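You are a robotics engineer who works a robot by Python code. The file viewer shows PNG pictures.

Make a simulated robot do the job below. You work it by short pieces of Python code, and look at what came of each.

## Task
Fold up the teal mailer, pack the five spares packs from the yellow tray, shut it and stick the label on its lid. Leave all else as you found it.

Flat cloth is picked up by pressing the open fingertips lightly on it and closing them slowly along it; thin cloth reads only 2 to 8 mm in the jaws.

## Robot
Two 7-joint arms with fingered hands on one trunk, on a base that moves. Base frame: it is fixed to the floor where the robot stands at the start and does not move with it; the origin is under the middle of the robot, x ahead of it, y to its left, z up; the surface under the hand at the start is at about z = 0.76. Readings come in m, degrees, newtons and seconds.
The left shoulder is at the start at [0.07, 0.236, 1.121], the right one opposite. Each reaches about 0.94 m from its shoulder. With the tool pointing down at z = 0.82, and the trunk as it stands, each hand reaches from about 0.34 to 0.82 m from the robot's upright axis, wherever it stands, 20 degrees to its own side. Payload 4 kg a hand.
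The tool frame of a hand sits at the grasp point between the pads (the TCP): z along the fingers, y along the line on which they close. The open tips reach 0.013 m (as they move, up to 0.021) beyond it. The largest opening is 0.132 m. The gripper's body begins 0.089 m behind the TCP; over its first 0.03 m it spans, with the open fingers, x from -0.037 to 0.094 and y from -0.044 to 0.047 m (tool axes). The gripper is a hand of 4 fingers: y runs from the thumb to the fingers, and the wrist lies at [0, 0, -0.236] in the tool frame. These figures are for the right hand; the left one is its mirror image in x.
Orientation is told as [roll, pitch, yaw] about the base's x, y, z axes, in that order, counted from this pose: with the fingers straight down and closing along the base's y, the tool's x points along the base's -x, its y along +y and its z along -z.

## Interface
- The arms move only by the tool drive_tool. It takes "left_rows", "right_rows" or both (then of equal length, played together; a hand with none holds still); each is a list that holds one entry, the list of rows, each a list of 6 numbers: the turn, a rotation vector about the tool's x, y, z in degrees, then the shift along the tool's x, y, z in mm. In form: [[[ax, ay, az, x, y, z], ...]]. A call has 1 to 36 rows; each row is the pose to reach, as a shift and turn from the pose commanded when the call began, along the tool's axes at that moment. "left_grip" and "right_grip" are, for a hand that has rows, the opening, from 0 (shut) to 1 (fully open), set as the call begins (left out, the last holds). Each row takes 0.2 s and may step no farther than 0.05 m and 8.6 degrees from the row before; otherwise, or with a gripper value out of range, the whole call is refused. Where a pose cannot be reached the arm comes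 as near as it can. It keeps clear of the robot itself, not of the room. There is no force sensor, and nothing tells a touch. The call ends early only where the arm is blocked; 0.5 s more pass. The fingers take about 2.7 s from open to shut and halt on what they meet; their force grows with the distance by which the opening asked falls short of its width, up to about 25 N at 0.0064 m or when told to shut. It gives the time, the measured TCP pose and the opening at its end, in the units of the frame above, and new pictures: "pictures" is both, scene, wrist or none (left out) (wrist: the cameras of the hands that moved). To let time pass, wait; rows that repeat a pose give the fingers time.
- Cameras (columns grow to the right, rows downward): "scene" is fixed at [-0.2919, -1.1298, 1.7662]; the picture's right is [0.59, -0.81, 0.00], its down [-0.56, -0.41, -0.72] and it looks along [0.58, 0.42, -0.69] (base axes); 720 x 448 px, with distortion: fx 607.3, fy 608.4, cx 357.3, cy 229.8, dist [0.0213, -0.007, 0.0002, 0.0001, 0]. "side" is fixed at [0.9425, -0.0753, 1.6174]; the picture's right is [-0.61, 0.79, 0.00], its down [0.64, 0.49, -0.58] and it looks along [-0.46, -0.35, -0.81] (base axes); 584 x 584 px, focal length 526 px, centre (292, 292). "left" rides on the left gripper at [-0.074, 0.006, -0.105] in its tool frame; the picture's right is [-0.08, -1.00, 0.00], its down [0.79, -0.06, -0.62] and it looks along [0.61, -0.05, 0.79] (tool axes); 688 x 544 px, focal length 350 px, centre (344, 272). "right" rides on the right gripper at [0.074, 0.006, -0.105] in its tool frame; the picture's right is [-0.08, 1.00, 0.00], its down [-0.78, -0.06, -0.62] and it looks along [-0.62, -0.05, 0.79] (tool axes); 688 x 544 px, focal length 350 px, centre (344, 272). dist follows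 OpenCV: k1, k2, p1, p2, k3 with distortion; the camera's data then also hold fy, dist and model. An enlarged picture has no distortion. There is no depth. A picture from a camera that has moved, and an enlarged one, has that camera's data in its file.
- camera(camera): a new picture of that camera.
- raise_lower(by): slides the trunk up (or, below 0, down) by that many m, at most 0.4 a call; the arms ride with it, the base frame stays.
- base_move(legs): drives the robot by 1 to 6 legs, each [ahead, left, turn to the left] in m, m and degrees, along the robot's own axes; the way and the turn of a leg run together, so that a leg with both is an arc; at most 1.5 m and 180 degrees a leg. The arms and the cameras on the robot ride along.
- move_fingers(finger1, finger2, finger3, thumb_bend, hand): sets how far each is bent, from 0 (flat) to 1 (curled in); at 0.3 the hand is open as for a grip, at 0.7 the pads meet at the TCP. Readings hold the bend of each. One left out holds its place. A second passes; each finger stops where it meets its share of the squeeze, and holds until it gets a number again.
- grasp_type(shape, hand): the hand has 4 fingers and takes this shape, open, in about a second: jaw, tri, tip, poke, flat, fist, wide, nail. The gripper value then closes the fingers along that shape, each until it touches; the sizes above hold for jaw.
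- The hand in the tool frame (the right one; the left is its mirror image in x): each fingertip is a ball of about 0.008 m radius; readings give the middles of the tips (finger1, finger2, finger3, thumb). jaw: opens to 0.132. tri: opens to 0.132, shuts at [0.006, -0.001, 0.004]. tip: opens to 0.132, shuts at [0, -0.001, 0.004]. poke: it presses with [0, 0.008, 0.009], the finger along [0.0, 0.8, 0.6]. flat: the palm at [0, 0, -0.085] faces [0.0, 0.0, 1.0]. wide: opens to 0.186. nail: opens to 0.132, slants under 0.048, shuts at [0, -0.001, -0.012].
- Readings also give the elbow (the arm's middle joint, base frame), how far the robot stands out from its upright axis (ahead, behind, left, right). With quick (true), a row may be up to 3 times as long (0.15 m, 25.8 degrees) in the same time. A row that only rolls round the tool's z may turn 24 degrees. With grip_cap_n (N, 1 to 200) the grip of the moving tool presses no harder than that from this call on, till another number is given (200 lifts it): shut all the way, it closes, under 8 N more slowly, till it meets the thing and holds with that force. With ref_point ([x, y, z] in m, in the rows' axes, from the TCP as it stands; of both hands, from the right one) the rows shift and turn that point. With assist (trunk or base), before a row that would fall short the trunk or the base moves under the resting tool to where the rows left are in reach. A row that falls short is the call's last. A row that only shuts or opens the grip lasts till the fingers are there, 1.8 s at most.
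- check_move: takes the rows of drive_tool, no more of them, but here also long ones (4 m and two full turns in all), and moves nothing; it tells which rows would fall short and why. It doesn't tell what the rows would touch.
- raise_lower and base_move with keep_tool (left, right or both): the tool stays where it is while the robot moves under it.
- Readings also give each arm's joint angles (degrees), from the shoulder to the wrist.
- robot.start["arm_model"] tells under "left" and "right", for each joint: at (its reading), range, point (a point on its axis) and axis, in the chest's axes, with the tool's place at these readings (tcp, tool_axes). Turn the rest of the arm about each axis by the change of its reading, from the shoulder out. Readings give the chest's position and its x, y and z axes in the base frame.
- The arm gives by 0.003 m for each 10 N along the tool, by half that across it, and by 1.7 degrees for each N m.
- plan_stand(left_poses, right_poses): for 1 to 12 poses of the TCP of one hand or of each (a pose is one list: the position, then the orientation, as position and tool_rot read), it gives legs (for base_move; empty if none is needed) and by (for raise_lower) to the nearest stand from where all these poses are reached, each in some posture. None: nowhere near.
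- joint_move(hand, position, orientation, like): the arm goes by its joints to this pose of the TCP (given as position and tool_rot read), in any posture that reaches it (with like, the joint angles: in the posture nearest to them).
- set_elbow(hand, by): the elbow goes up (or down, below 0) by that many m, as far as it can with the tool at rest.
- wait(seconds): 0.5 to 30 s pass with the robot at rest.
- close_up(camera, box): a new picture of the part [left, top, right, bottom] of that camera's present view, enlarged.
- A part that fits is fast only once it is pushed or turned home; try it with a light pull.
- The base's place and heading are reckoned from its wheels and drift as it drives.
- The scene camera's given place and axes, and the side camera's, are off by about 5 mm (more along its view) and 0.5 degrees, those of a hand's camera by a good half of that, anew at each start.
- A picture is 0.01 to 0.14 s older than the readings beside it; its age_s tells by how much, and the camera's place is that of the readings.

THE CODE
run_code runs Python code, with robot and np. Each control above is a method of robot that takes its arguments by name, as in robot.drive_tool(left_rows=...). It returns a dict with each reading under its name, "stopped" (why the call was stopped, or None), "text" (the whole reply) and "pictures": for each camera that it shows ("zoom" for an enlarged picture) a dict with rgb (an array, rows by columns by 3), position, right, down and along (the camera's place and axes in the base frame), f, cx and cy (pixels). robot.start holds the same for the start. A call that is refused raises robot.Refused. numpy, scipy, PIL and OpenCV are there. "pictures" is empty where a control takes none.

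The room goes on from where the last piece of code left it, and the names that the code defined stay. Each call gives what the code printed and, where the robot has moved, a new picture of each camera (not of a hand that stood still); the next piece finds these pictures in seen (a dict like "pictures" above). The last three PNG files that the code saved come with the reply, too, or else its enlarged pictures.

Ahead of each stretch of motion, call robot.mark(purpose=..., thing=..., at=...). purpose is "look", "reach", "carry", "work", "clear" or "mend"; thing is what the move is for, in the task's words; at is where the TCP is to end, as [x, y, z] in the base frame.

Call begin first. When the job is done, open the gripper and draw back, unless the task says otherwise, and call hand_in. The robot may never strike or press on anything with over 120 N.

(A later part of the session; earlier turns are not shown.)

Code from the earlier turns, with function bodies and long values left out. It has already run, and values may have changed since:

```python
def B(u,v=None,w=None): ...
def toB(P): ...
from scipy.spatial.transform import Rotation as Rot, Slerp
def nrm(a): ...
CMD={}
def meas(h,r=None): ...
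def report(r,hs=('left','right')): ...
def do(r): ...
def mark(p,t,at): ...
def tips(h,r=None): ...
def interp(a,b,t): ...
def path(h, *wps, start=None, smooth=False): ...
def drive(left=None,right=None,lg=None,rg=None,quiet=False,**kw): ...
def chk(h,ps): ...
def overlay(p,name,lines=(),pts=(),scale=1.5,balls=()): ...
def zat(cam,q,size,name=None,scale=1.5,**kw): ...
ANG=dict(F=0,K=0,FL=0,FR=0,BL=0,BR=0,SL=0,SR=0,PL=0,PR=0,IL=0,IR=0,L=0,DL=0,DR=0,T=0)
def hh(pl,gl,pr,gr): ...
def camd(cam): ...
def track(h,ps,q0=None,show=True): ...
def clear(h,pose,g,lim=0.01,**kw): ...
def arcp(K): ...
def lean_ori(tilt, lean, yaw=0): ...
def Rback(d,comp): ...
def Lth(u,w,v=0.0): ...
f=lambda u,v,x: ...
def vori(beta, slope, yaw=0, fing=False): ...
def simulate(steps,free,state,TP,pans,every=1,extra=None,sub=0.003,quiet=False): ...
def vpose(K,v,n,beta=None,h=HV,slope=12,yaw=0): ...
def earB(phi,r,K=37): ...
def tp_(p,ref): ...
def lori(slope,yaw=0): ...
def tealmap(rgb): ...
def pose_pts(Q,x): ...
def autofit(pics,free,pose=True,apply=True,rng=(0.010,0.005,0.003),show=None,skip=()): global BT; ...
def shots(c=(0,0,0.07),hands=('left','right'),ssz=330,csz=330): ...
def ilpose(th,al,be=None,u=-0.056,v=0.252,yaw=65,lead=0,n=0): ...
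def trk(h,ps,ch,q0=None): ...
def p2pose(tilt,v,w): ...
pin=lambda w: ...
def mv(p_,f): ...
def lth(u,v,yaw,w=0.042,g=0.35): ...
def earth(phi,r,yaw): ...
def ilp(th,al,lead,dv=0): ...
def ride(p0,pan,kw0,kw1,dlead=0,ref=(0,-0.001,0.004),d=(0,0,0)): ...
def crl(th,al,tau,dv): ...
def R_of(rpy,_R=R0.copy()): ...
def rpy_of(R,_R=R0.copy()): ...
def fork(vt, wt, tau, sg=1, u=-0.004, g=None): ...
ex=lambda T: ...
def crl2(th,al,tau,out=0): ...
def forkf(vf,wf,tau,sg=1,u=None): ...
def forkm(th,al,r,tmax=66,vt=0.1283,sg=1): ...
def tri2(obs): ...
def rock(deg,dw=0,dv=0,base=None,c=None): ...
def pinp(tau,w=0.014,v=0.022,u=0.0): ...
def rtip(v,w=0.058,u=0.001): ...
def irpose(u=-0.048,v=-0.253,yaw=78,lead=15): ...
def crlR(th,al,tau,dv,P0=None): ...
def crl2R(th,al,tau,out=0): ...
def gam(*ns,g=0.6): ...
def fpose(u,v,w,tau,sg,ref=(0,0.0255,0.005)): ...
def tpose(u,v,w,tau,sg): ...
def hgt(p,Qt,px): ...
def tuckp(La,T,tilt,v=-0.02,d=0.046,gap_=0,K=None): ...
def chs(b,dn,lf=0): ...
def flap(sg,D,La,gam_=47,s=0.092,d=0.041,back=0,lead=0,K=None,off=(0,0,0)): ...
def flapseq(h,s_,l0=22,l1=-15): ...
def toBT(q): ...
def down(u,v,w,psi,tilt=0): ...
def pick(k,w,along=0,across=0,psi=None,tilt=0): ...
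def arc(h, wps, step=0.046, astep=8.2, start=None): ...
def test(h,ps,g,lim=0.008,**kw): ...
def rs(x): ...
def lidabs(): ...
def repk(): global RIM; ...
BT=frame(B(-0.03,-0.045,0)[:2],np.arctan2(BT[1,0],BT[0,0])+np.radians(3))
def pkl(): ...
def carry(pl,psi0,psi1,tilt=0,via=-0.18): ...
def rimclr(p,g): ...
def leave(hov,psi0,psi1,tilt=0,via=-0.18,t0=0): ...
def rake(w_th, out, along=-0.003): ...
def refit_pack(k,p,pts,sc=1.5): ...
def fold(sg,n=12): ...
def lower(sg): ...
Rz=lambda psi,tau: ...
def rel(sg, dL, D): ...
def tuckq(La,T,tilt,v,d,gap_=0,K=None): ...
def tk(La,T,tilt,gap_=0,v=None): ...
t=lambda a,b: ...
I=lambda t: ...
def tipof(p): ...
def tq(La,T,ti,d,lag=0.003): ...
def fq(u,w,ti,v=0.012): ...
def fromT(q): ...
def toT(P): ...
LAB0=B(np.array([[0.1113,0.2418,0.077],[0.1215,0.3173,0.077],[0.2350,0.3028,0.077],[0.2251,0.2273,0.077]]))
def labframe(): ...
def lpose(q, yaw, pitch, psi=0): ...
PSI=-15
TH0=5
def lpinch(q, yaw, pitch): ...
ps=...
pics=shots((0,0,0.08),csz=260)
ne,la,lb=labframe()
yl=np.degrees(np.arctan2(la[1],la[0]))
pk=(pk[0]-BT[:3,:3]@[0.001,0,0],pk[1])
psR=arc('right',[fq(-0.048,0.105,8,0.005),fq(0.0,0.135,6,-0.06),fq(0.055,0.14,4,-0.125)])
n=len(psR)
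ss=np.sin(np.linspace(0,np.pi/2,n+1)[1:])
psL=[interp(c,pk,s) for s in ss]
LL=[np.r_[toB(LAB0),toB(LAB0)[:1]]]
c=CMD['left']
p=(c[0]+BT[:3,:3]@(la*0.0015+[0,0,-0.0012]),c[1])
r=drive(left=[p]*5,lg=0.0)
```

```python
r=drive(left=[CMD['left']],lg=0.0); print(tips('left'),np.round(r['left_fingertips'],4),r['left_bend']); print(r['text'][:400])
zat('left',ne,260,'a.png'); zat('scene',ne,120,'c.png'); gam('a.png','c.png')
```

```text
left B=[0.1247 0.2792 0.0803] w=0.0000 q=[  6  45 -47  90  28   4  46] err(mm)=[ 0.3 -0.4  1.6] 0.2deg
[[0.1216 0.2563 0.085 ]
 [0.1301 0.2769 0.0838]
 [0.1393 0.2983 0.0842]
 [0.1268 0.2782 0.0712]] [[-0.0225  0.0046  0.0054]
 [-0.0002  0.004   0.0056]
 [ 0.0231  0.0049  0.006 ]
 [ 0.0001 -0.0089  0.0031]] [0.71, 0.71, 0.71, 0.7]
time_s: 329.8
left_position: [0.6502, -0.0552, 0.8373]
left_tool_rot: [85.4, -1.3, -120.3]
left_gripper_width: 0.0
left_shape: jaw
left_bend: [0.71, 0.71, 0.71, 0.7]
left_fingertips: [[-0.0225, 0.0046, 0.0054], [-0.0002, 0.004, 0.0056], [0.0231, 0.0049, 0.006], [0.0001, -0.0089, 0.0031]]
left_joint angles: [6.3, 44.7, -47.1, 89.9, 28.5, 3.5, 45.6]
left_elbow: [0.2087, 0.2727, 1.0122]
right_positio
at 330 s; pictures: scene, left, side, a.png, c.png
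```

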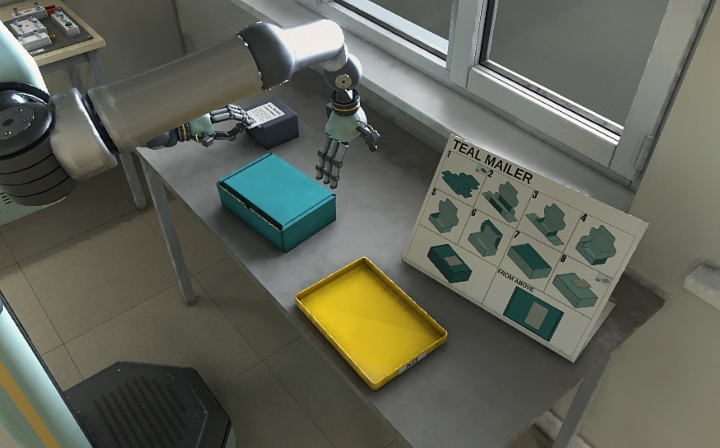

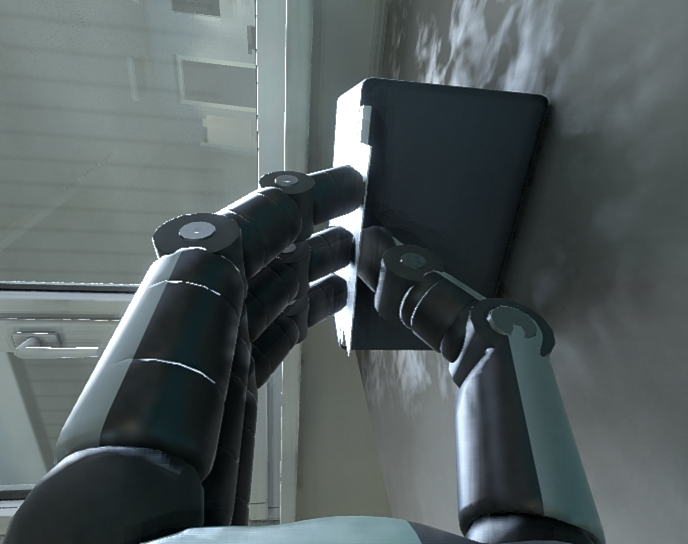

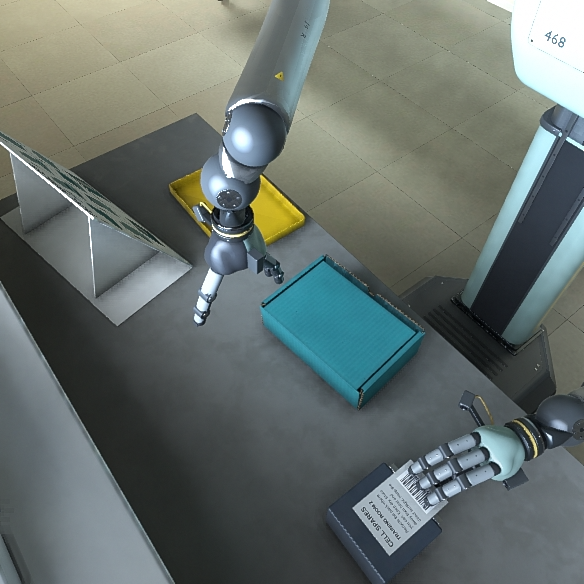

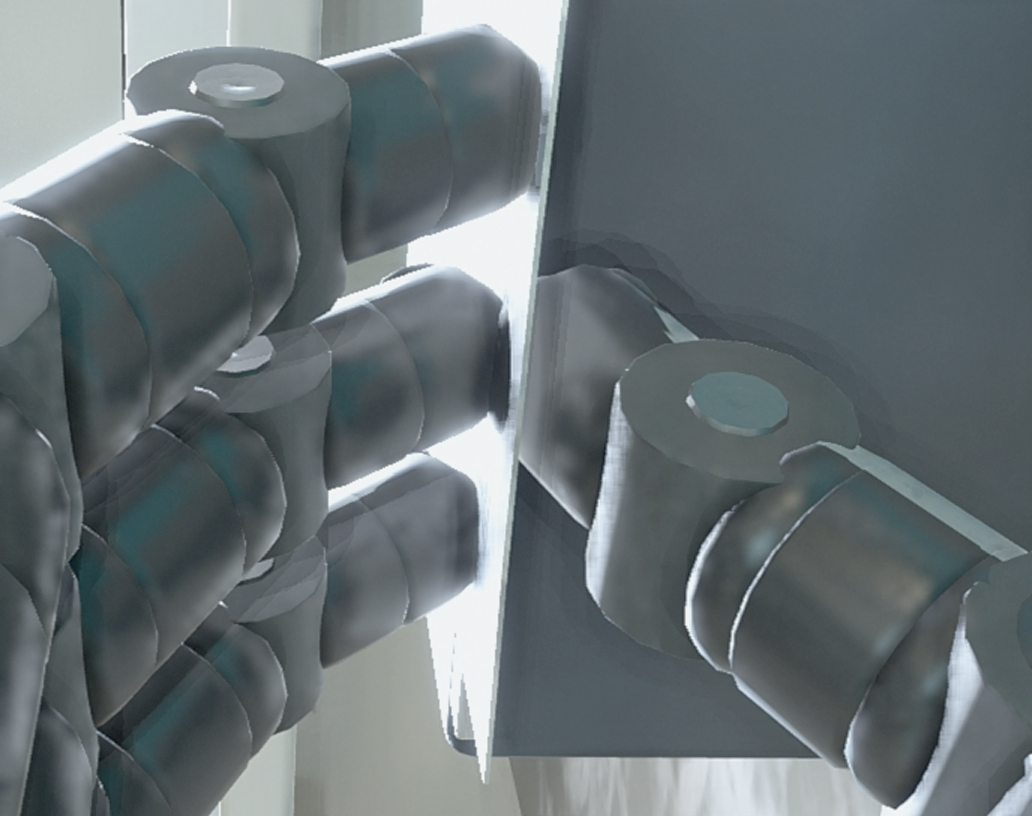

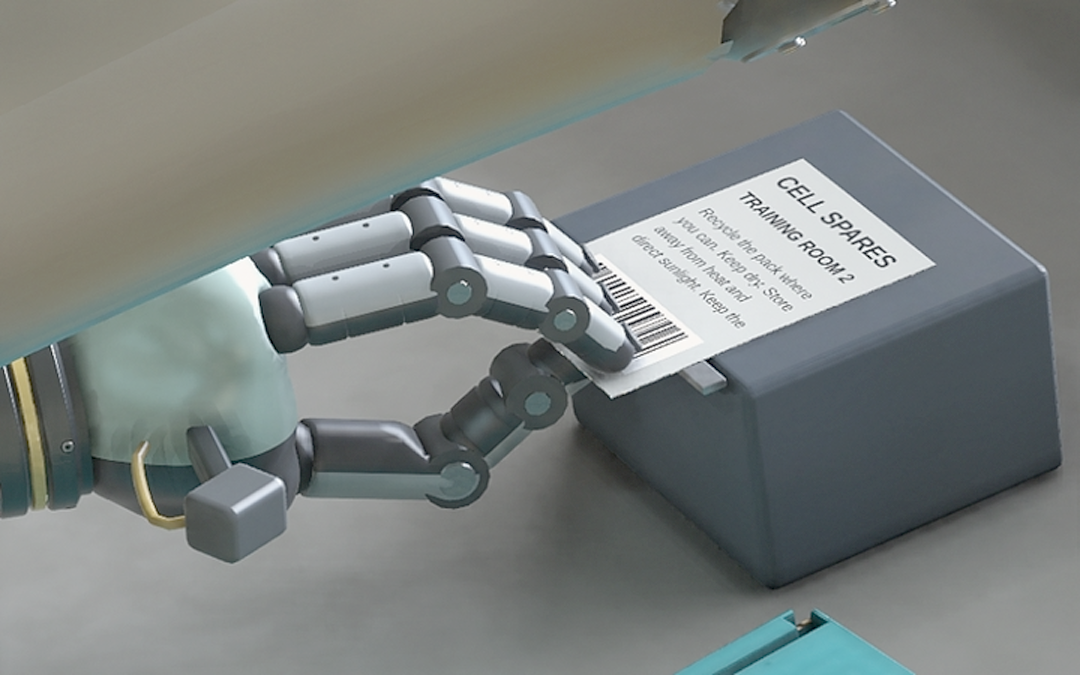

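```python
c=CMD['left']; U=BT[:3,:3]
ps=[(c[0]+U@(-la*a+[0,0,b]),c[1]) for a,b in ((0.006,0.002),(0.016,0.007),(0.032,0.018),(0.052,0.036),(0.066,0.056))]
mark('carry','label',ps[-1][0])
r=drive(left=ps); print(tips('left'),np.round(r['left_fingertips'],4))
qc=toB(meas('left')[0])+la*0.05
zs=zat('side',qc,170,'a.png'); zc=zat('scene',qc,140,'c.png'); zlf=camd('left'); overlay(zlf,'b.png'); gam('c.png')
```

```text
left B=[0.0582 0.2892 0.1374] w=0.0000 q=[ -4  56 -45 109  34  -4  44] err(mm)=[-0.8  1.3  2.7] 0.0deg
[[0.0475 0.2682 0.1275]
 [0.0653 0.2863 0.1449]
 [0.065  0.3114 0.1265]
 [0.0579 0.2892 0.1365]] [[-0.0232 -0.0106 -0.0011]
 [-0.0001  0.0081  0.007 ]
 [ 0.0234 -0.0105 -0.0011]
 [ 0.     -0.0009 -0.0002]]
at 331 s; pictures: scene, left, side, a.png, b.png, c.png
```

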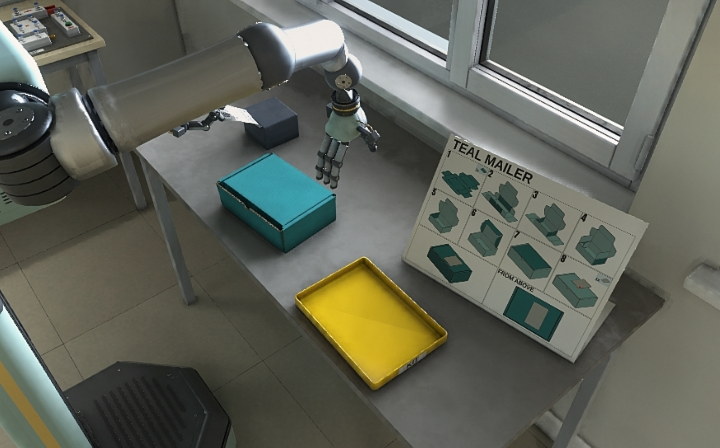

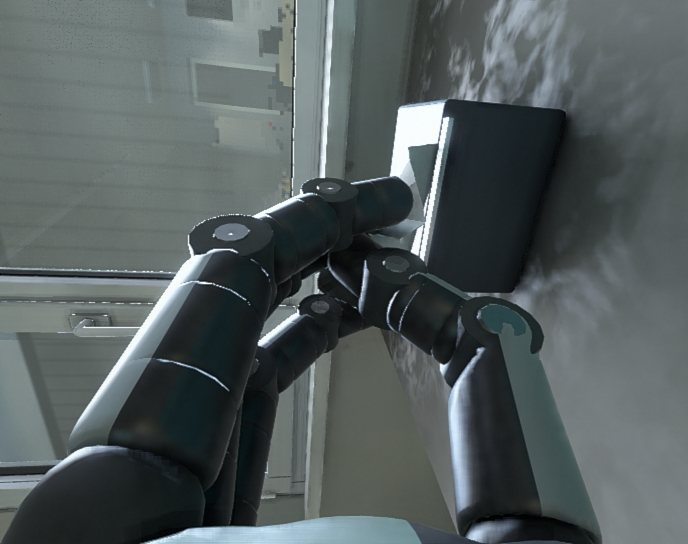

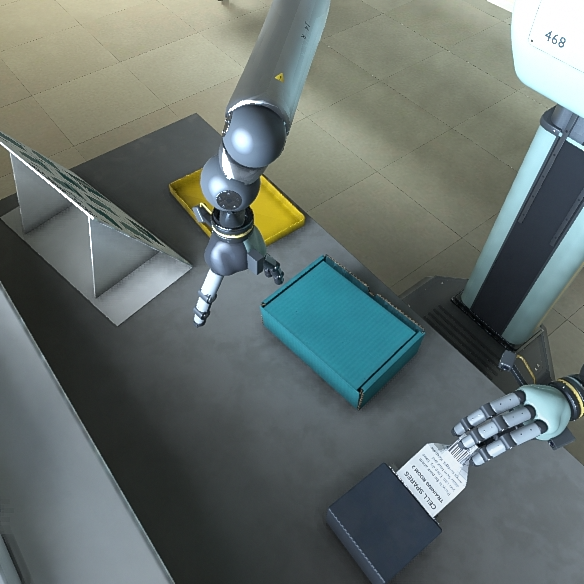

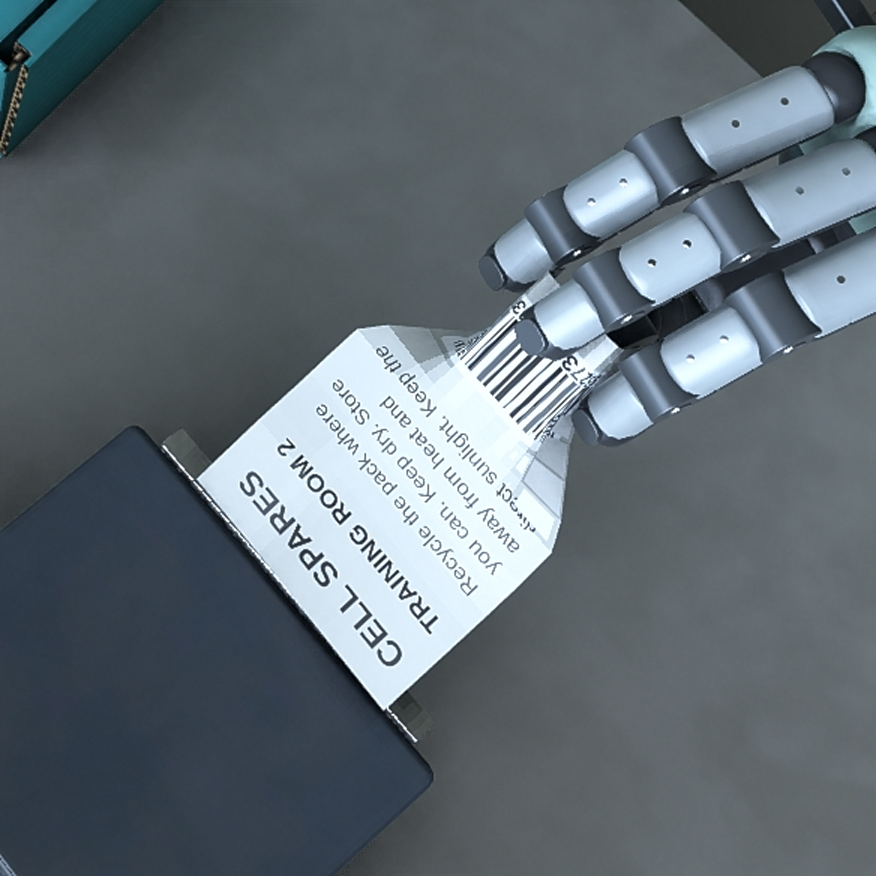

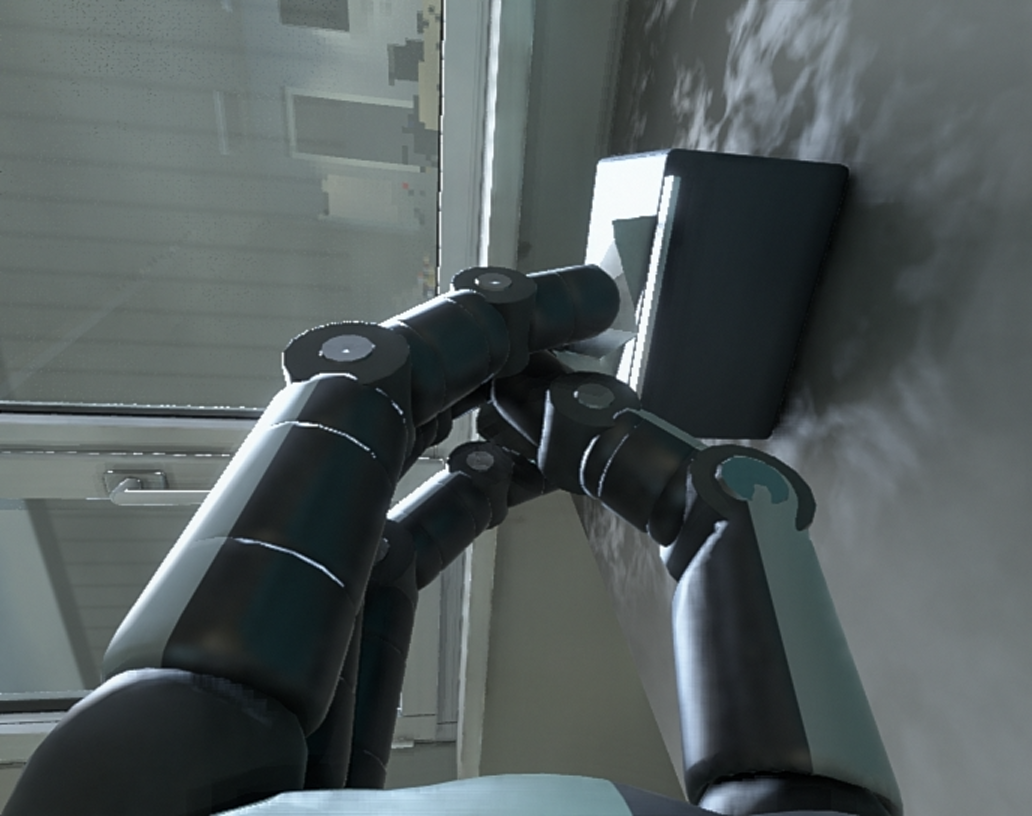

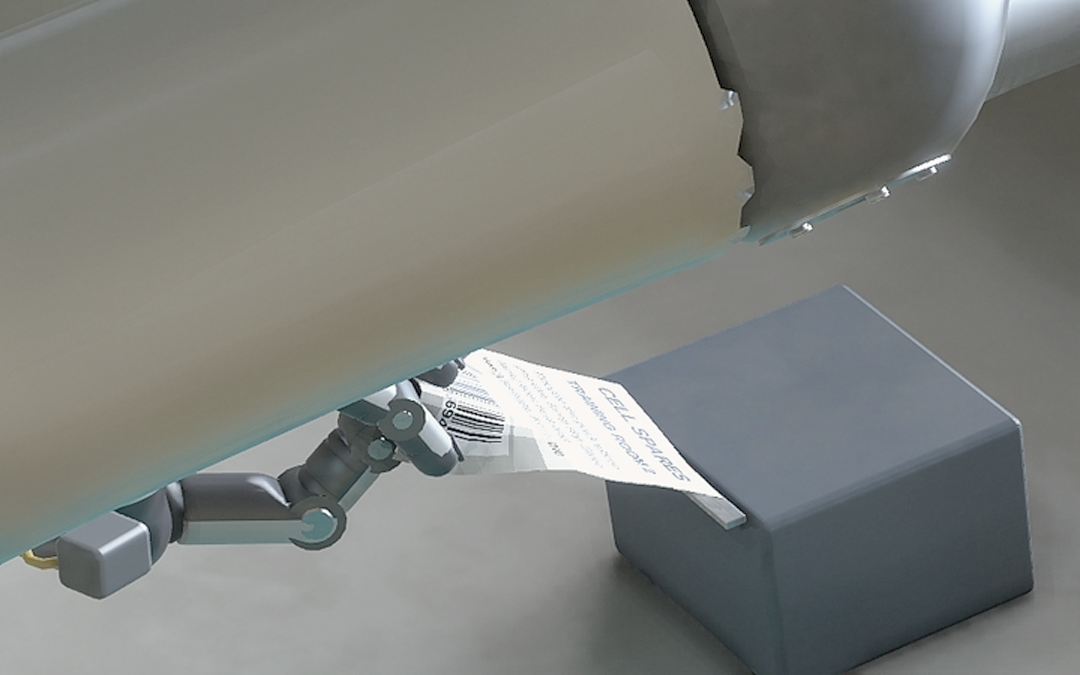

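```python
mark('carry','label',CMD['left'][0])
r=do(robot.move_fingers(finger1=0.6,finger3=0.6,hand='left'))
report(r,('left',)); print(tips('left'),np.round(r['left_fingertips'],4),r['left_bend'])
zs=zat('side',qc,170,'a.png'); zc=zat('scene',qc,140,'c.png'); zlf=camd('left'); overlay(zlf,'b.png'); gam('b.png')
```

```text
left B=[0.0581 0.2889 0.1374] w=0.0098 q=[ -4  55 -45 109  34  -4  43] err(mm)=[-0.8  1.1  2.7] 0.1deg
[[0.0534 0.2663 0.1454]
 [0.0651 0.2862 0.146 ]
 [0.0709 0.3093 0.1475]
 [0.0578 0.289  0.1365]] [[-0.0229  0.0078  0.0036]
 [-0.0001  0.0092  0.0068]
 [ 0.0234  0.0109  0.0033]
 [ 0.     -0.0009 -0.0002]] [0.71, 0.69, 0.7, 0.74]
at 332 s; pictures: scene, left, side, a.png, c.png, b.png
```

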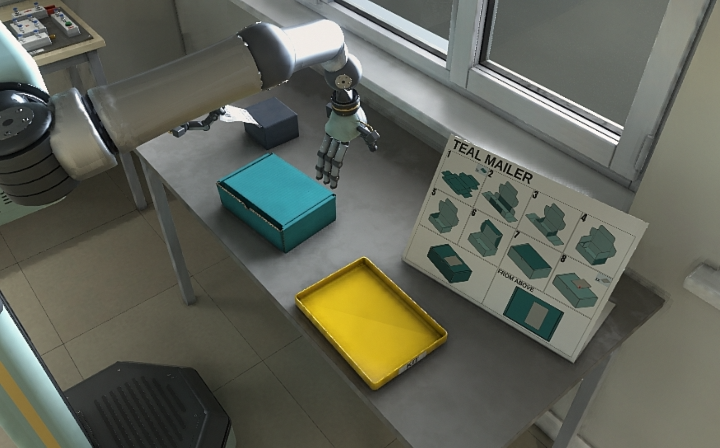

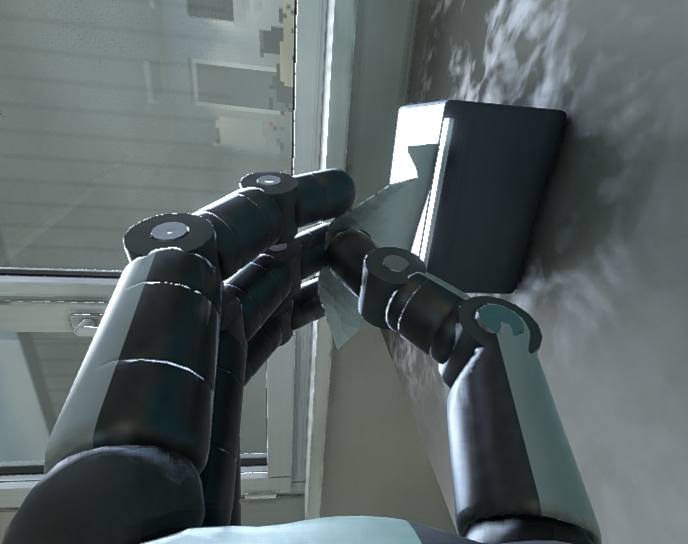

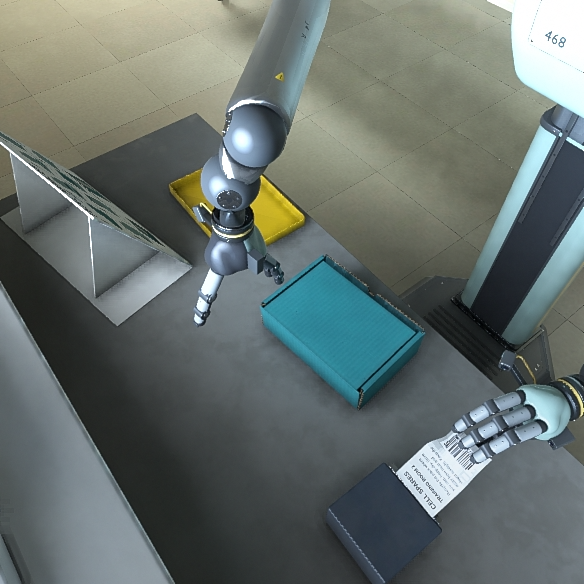

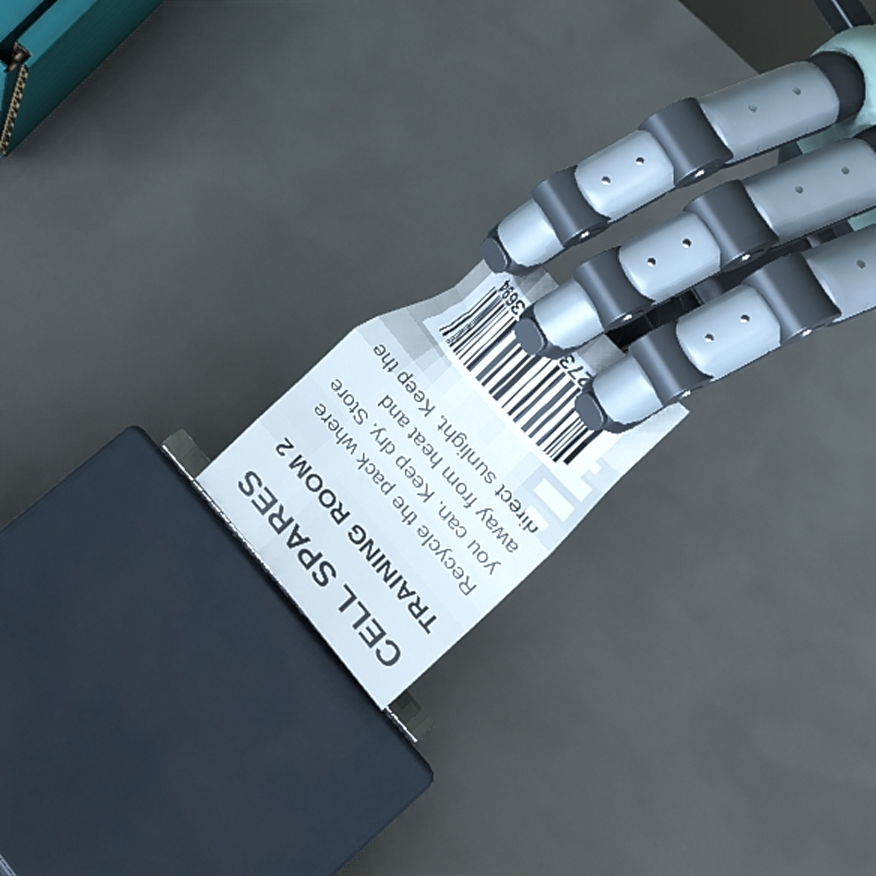

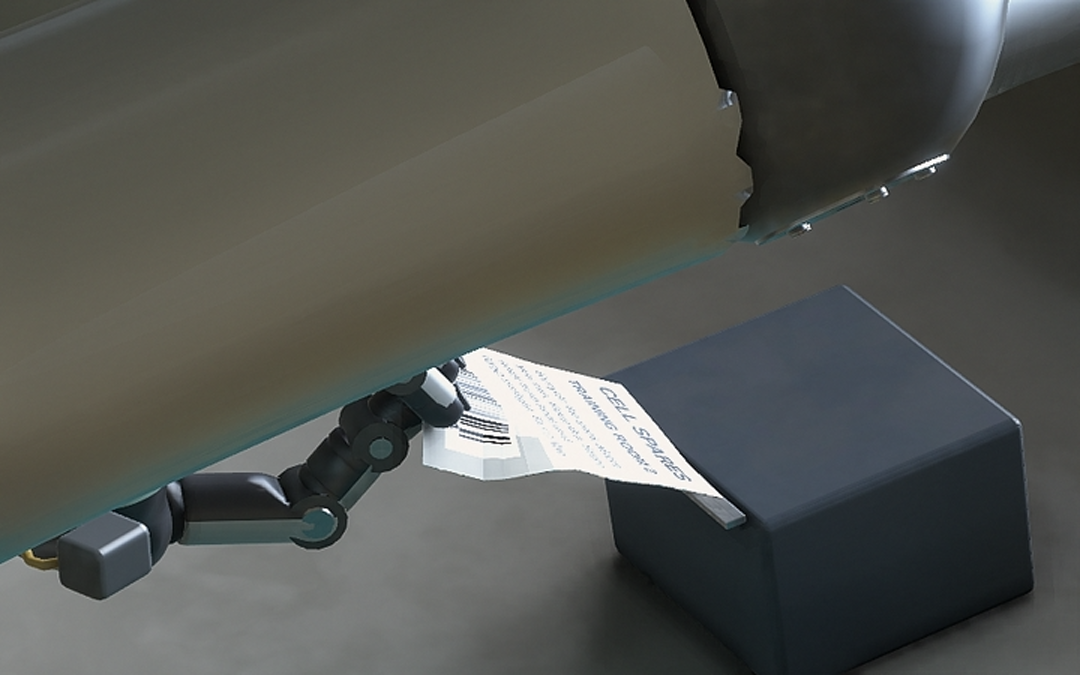

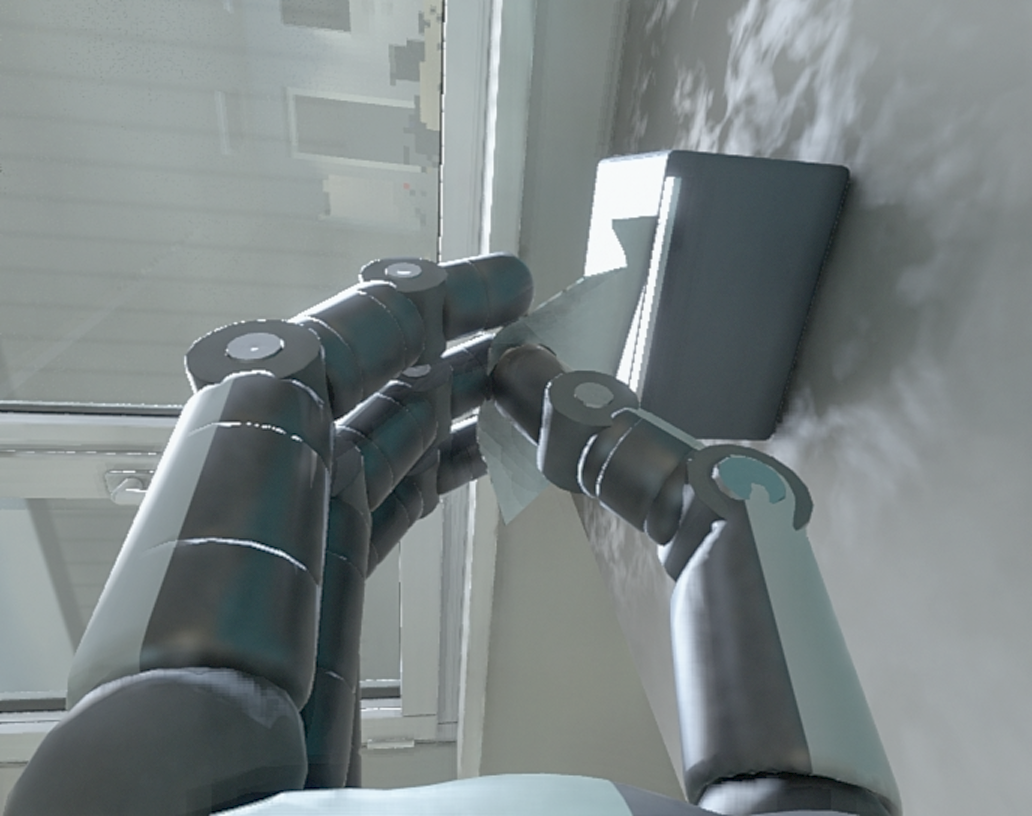

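```python
hov=lpose((-0.022,-0.020,0.185),0,12,PSI)
m1=lpose((0.040,0.265,0.180),yl*0.8,6,PSI); m2=lpose((0.005,0.12,0.205),yl*0.3,9,PSI)
psL=arc('left',[m1,m2,hov],step=0.036); test('left',psL,0.0,0.008)
low=lpose((-0.024,-0.020,0.125),0,20,PSI)
chk('left',psL+[low]); print(clear('left',low,0.0,0.012),'|',clear('left',low,0.15,0.012))
print([hh(p,0.0,CMD['right'],1.0) for p in psL[-3:]], hh(low,0.0,fq(0.052,0.087,0,-0.02),1.0), hh(low,0.15,fq(0.02,0.087,0,-0.02),1.0))
track('right',path('right',fq(0.052,0.11,4,-0.02),fq(0.052,0.087,4,-0.02)))
```

```text
11 rows, max step [0.034 1.255]
left max err 0.0 min margin 18 end q [ -1.   2. -60. 110.  56. -22. -11.] elbow [-0.43  0.31  0.17]
every row is in reach
left fingertips at the last pose, as now bent (base frame): [[0.456, -0.353, 0.891], [0.469, -0.333, 0.888], [0.474, -0.31, 0.888], [0.459, -0.33, 0.881]]
F:th.1.00 10 | F:th.1.00 4, L:th.1.25 7, T:th.1.25 7
['f1.3.00-f3.1.25 116', 'f1.3.00-f3.1.75 94', 'f1.3.00-f3.1.75 84'] f3.3.00-f3.2.00 52 f3.3.00-f3.1.50 21
right max err 0.0 min margin 17 end q [  88.   -2. -116.   44.  -67.   15.  -46.] elbow [-0.14 -0.14  0.49]
at 332 s; pictures: scene, side
```

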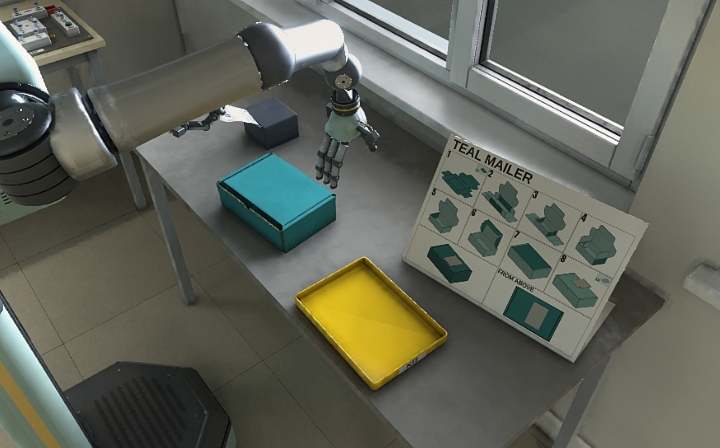

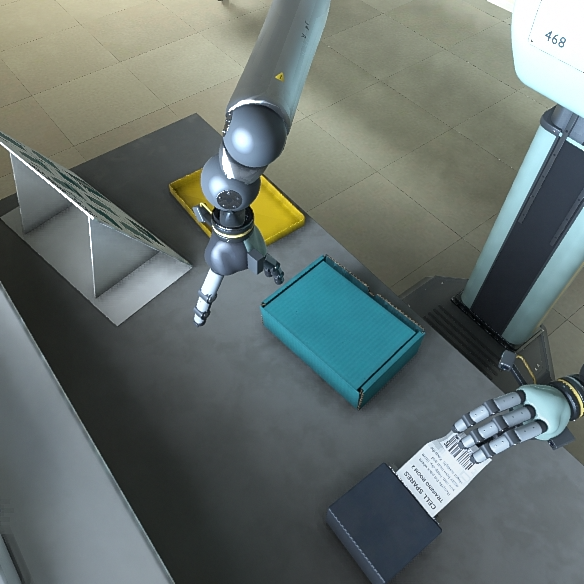

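```python
hov=lpose((-0.020,-0.020,0.185),0,8,PSI)
psL=arc('left',[m1,m2,hov],step=0.036)
mark('carry','label',hov[0])
r=drive(left=psL); print(tips('left'),np.round(r['left_fingertips'],4))
TG=[np.array([(0.064,0.018,0.080),(0.064,-0.058,0.080),(-0.050,-0.058,0.080),(-0.050,0.018,0.080),(0.064,0.018,0.080)])]
zs=zat('side',(0.02,-0.02,0.12),190,'a.png',lines=TG); zc=zat('scene',(0.02,-0.02,0.12),170,'c.png',lines=TG); zr=camd('right'); overlay(zr,'b.png',lines=TG)
```

```text
left B=[-0.0211 -0.0203  0.1852] w=0.0102 q=[  1   5 -63 109  57 -18  -8] err(mm)=[-1.1 -0.3  0.2] 0.4deg
[[-0.0239 -0.0434  0.1947]
 [-0.0133 -0.0221  0.1934]
 [-0.0103  0.0017  0.1952]
 [-0.0214 -0.0202  0.1843]] [[-0.0234  0.0089  0.002 ]
 [-0.0001  0.0092  0.0068]
 [ 0.0236  0.0115  0.0032]
 [ 0.     -0.0009 -0.0002]]
at 336 s; pictures: scene, left, side, a.png, c.png, b.png
```

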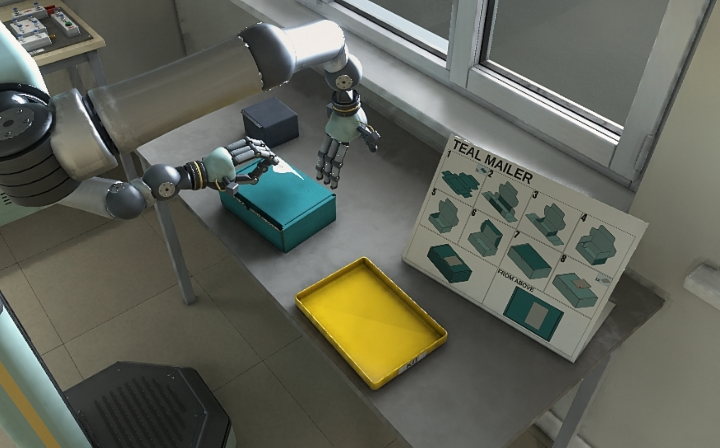

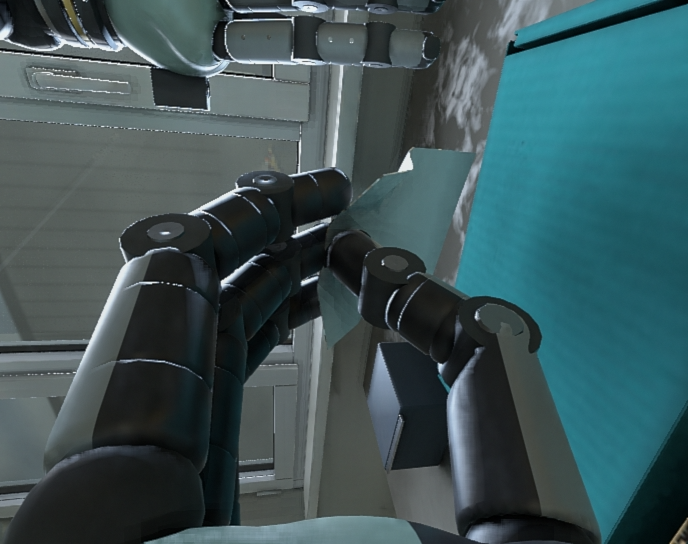

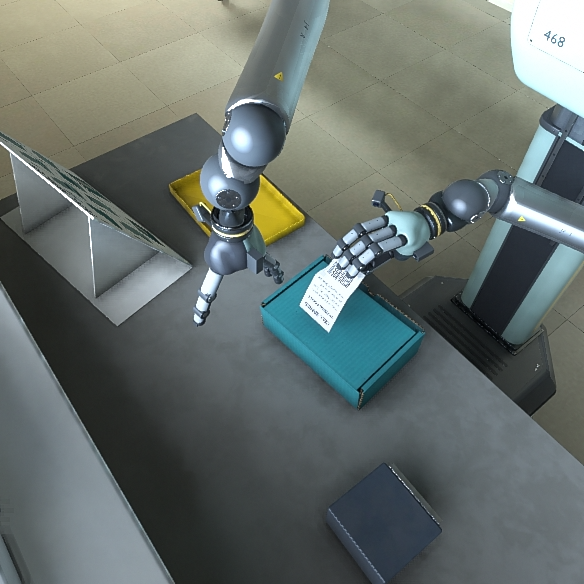

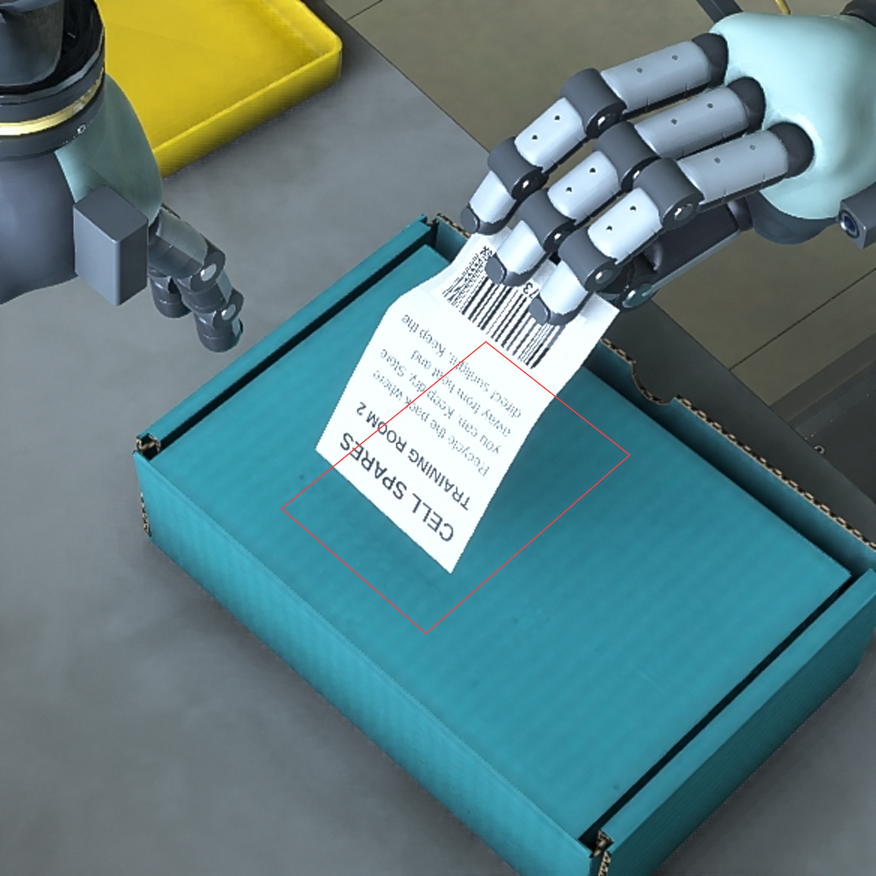

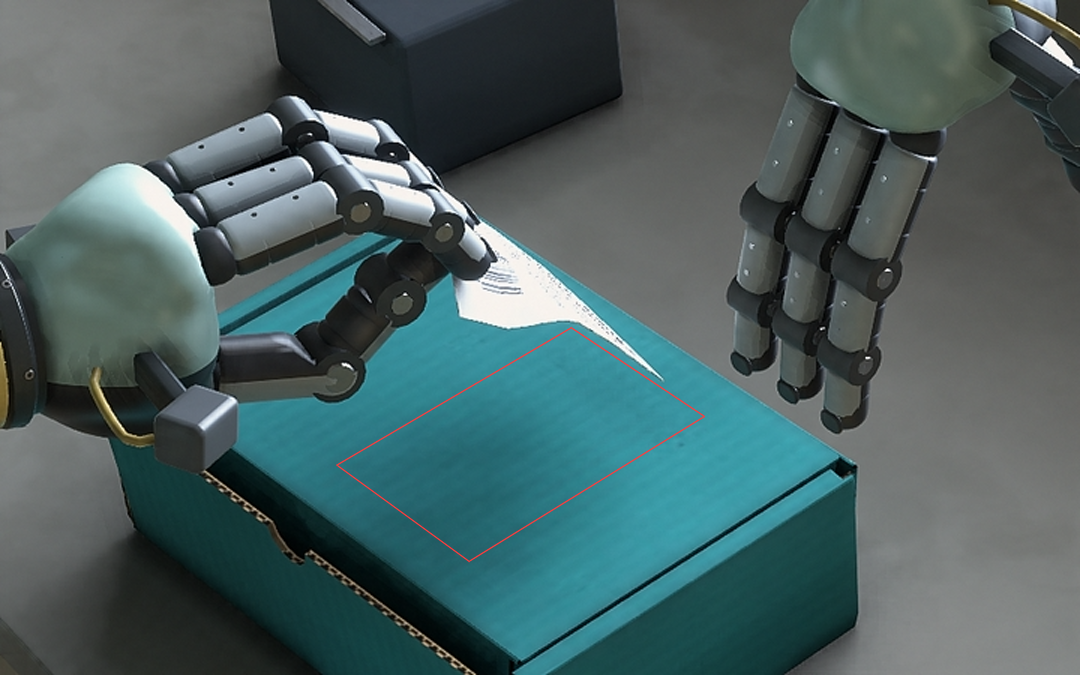

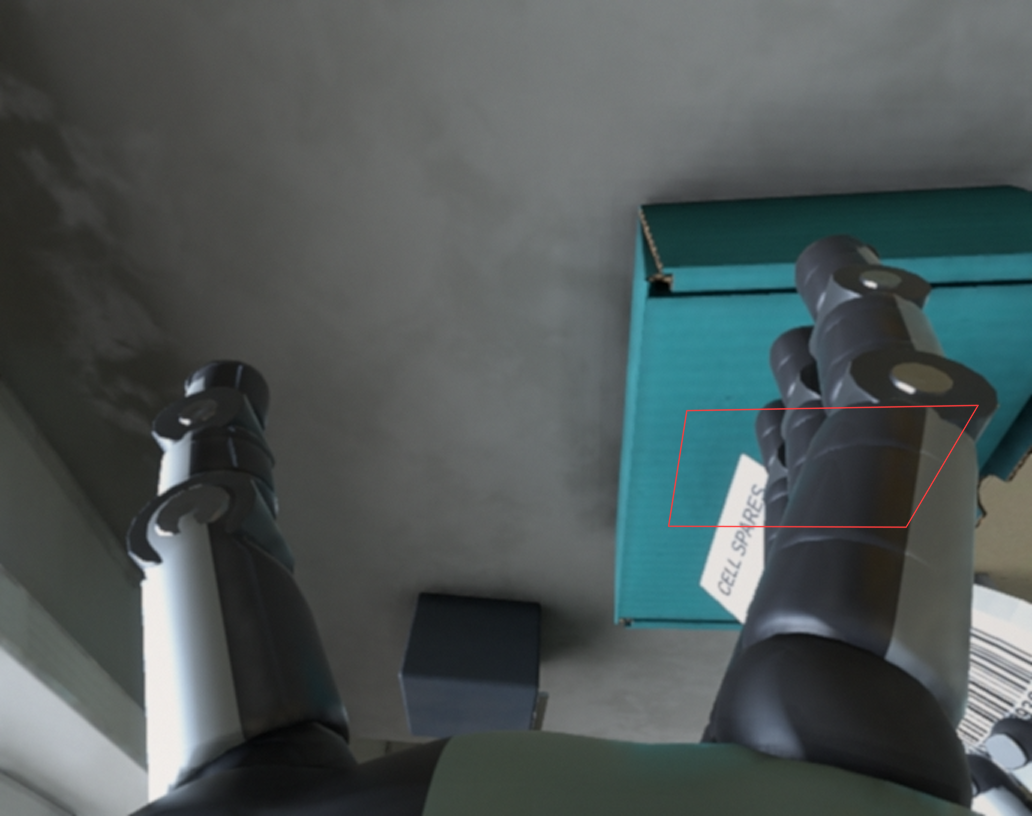

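```python
zlf=camd('left')
A=lambda *a:np.array(a)/1.5
FRq=tri2([(zs,A(317,450)),(zc,A(663,380)),(zr,A(743,454)),(zlf,np.array([475,153.]))]); FLq=tri2([(zs,A(451,573)),(zr,A(699,583))])
print(FRq,FLq,np.linalg.norm(FRq[0]-FLq[0]))
print('FR side+right',tri2([(zs,A(317,450)),(zr,A(743,454))]))
print('mid right',tri2([(zs,A(388,308)),(zc,A(574,322))]))
print('NL',tri2([(zs,A(620,308)),(zlf,np.array([330,346.]))]))
print('pinch',tips('left')[[1,3]].mean(0))
```

```text
(array([ 0.0475, -0.0562,  0.1055]), [array([-0. , -0.8]), array([0.8, 0.8]), array([-0.3,  0.5]), array([-0.2,  1.2])]) (array([0.0548, 0.0189, 0.1125]), [array([-0.5,  0.7]), array([0.6, 0.2])]) 0.07577796513499159
FR side+right (array([ 0.0474, -0.0561,  0.1049]), [array([ 0.3, -0.2]), array([-0.3, -0.1])])
mid right (array([ 0.0089, -0.0578,  0.1558]), [array([ 2.1, -0.1]), array([ 2. , -0.1])])
NL (array([-0.0277,  0.014 ,  0.1899]), [array([-1.9, -0.2]), array([-0. ,  2.8])])
pinch [-0.0174 -0.0212  0.1888]
at 336 s; pictures: none, as the robot has not moved
```

```python
Pm,Rm=meas('left'); U=BT[:3,:3]
pin=tips('left')[[1,3]].mean(0); PINT=Rm.T@(B(pin)-Pm)
fr=np.array([0.0475,-0.0562,0.1053]); fl=np.array([0.0548,0.0189,0.1123]); fm=(fr+fl)/2
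a_=nrm(fm-pin); e_=nrm(fl-fr); e_=nrm(e_-a_*(e_@a_)); LEN=np.linalg.norm(fm-pin); F0=np.stack([a_,e_,np.cross(a_,e_)],1)
def land(slope_hand,slope,far=(0.064,-0.020,0.0805),ch=None,k=0.85):
    s=np.radians(slope_hand); a=np.array([np.cos(s),0,-np.sin(s)]); e=np.array([0,1.,0]); F1=np.stack([a,e,np.cross(a,e)],1)
    rv=Rot.from_matrix(F1@F0.T).as_rotvec(); 
    R=U@Rot.from_rotvec(rv).as_matrix()@U.T@Rm
    s=np.radians(slope); q=np.array(far)+(ch or LEN)*np.array([-np.cos(s),0,np.sin(s)])
    return (B(q)-R@PINT,R)
print(LEN,np.degrees(np.arcsin(-a_[2])))
pA0=land(47,47.5,far=(0.064,-0.020,0.090)); pA=land(47,47.5); pB=land(47,41); pC=land(48,35,ch=LEN-0.001)
for p in (pA0,pA,pB,pC): print(toB(p[0]).round(4),(U.T@p[1][:,2]).round(2),(U.T@p[1][:,1]).round(2),clear('left',p,0.0,0.015))
psL=path('left',(*pA0,0.012,4),pA,pB,pC); track('left',psL); chk('left',psL); print(len(psL))
```

```text
0.10539445710853168 49.422075111396545
[-0.0108 -0.0198  0.1638] [ 0.98 -0.19 -0.07] [0.1  0.12 0.99] 
[-0.0108 -0.0198  0.1543] [ 0.98 -0.19 -0.07] [0.1  0.12 0.99] 
[-0.0192 -0.0198  0.1458] [ 0.98 -0.19 -0.07] [0.1  0.12 0.99] 
[-0.0252 -0.0198  0.1366] [ 0.98 -0.19 -0.09] [0.11 0.12 0.99] F:th.1.00 11, L:th.1.00 9, T:th.1.00 9
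left max err 0.0 min margin 23 end q [ -4.   0. -60.  97.  55.  -5.   2.] elbow [-0.45  0.3   0.17]
every row is in reach
left fingertips at the last pose, as now bent (base frame): [[0.455, -0.351, 0.905], [0.466, -0.331, 0.902], [0.47, -0.308, 0.901], [0.458, -0.33, 0.893]]
6
at 336 s; pictures: scene, side
```

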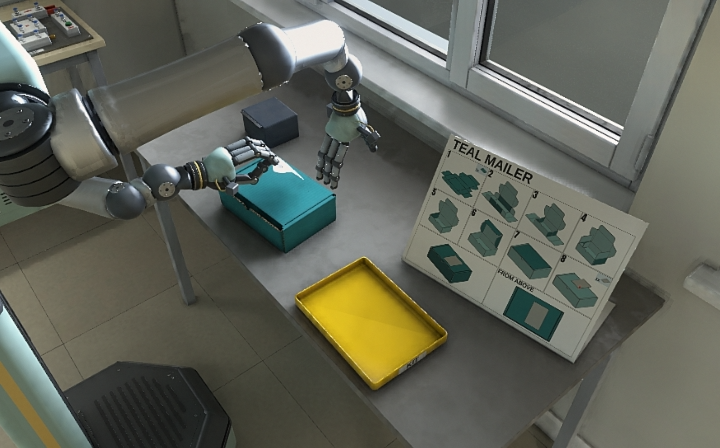

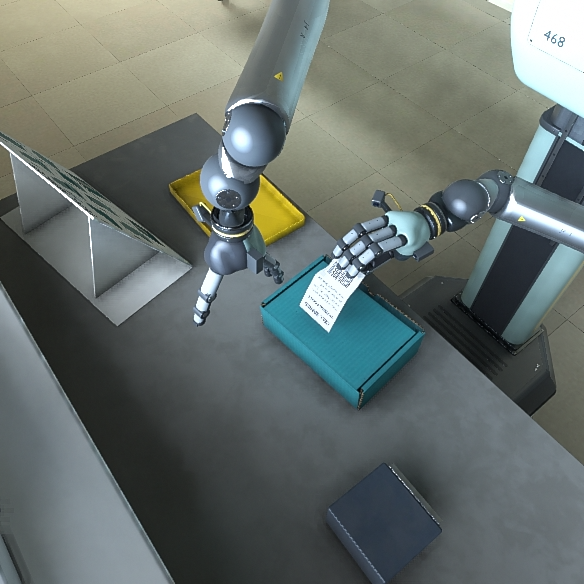

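```python
mark('carry','label',pC[0])
r=drive(left=psL); print(tips('left'))
zs=zat('side',(0.02,-0.02,0.10),190,'a.png',lines=TG); zc=zat('scene',(0.02,-0.02,0.10),170,'c.png',lines=TG); zlf=camd('left'); overlay(zlf,'b.png',lines=TG); zr=camd('right')
```

```text
left B=[-0.0274 -0.0192  0.1372] w=0.0101 q=[ -2   2 -62  97  58  -6   4] err(mm)=[-2.2  0.6  0.6] 0.1deg
[[-0.0286 -0.0413  0.149 ]
 [-0.0198 -0.0195  0.1457]
 [-0.0188  0.0046  0.1451]
 [-0.0277 -0.0193  0.1363]]
at 337 s; pictures: scene, left, side, a.png, c.png, b.png
```

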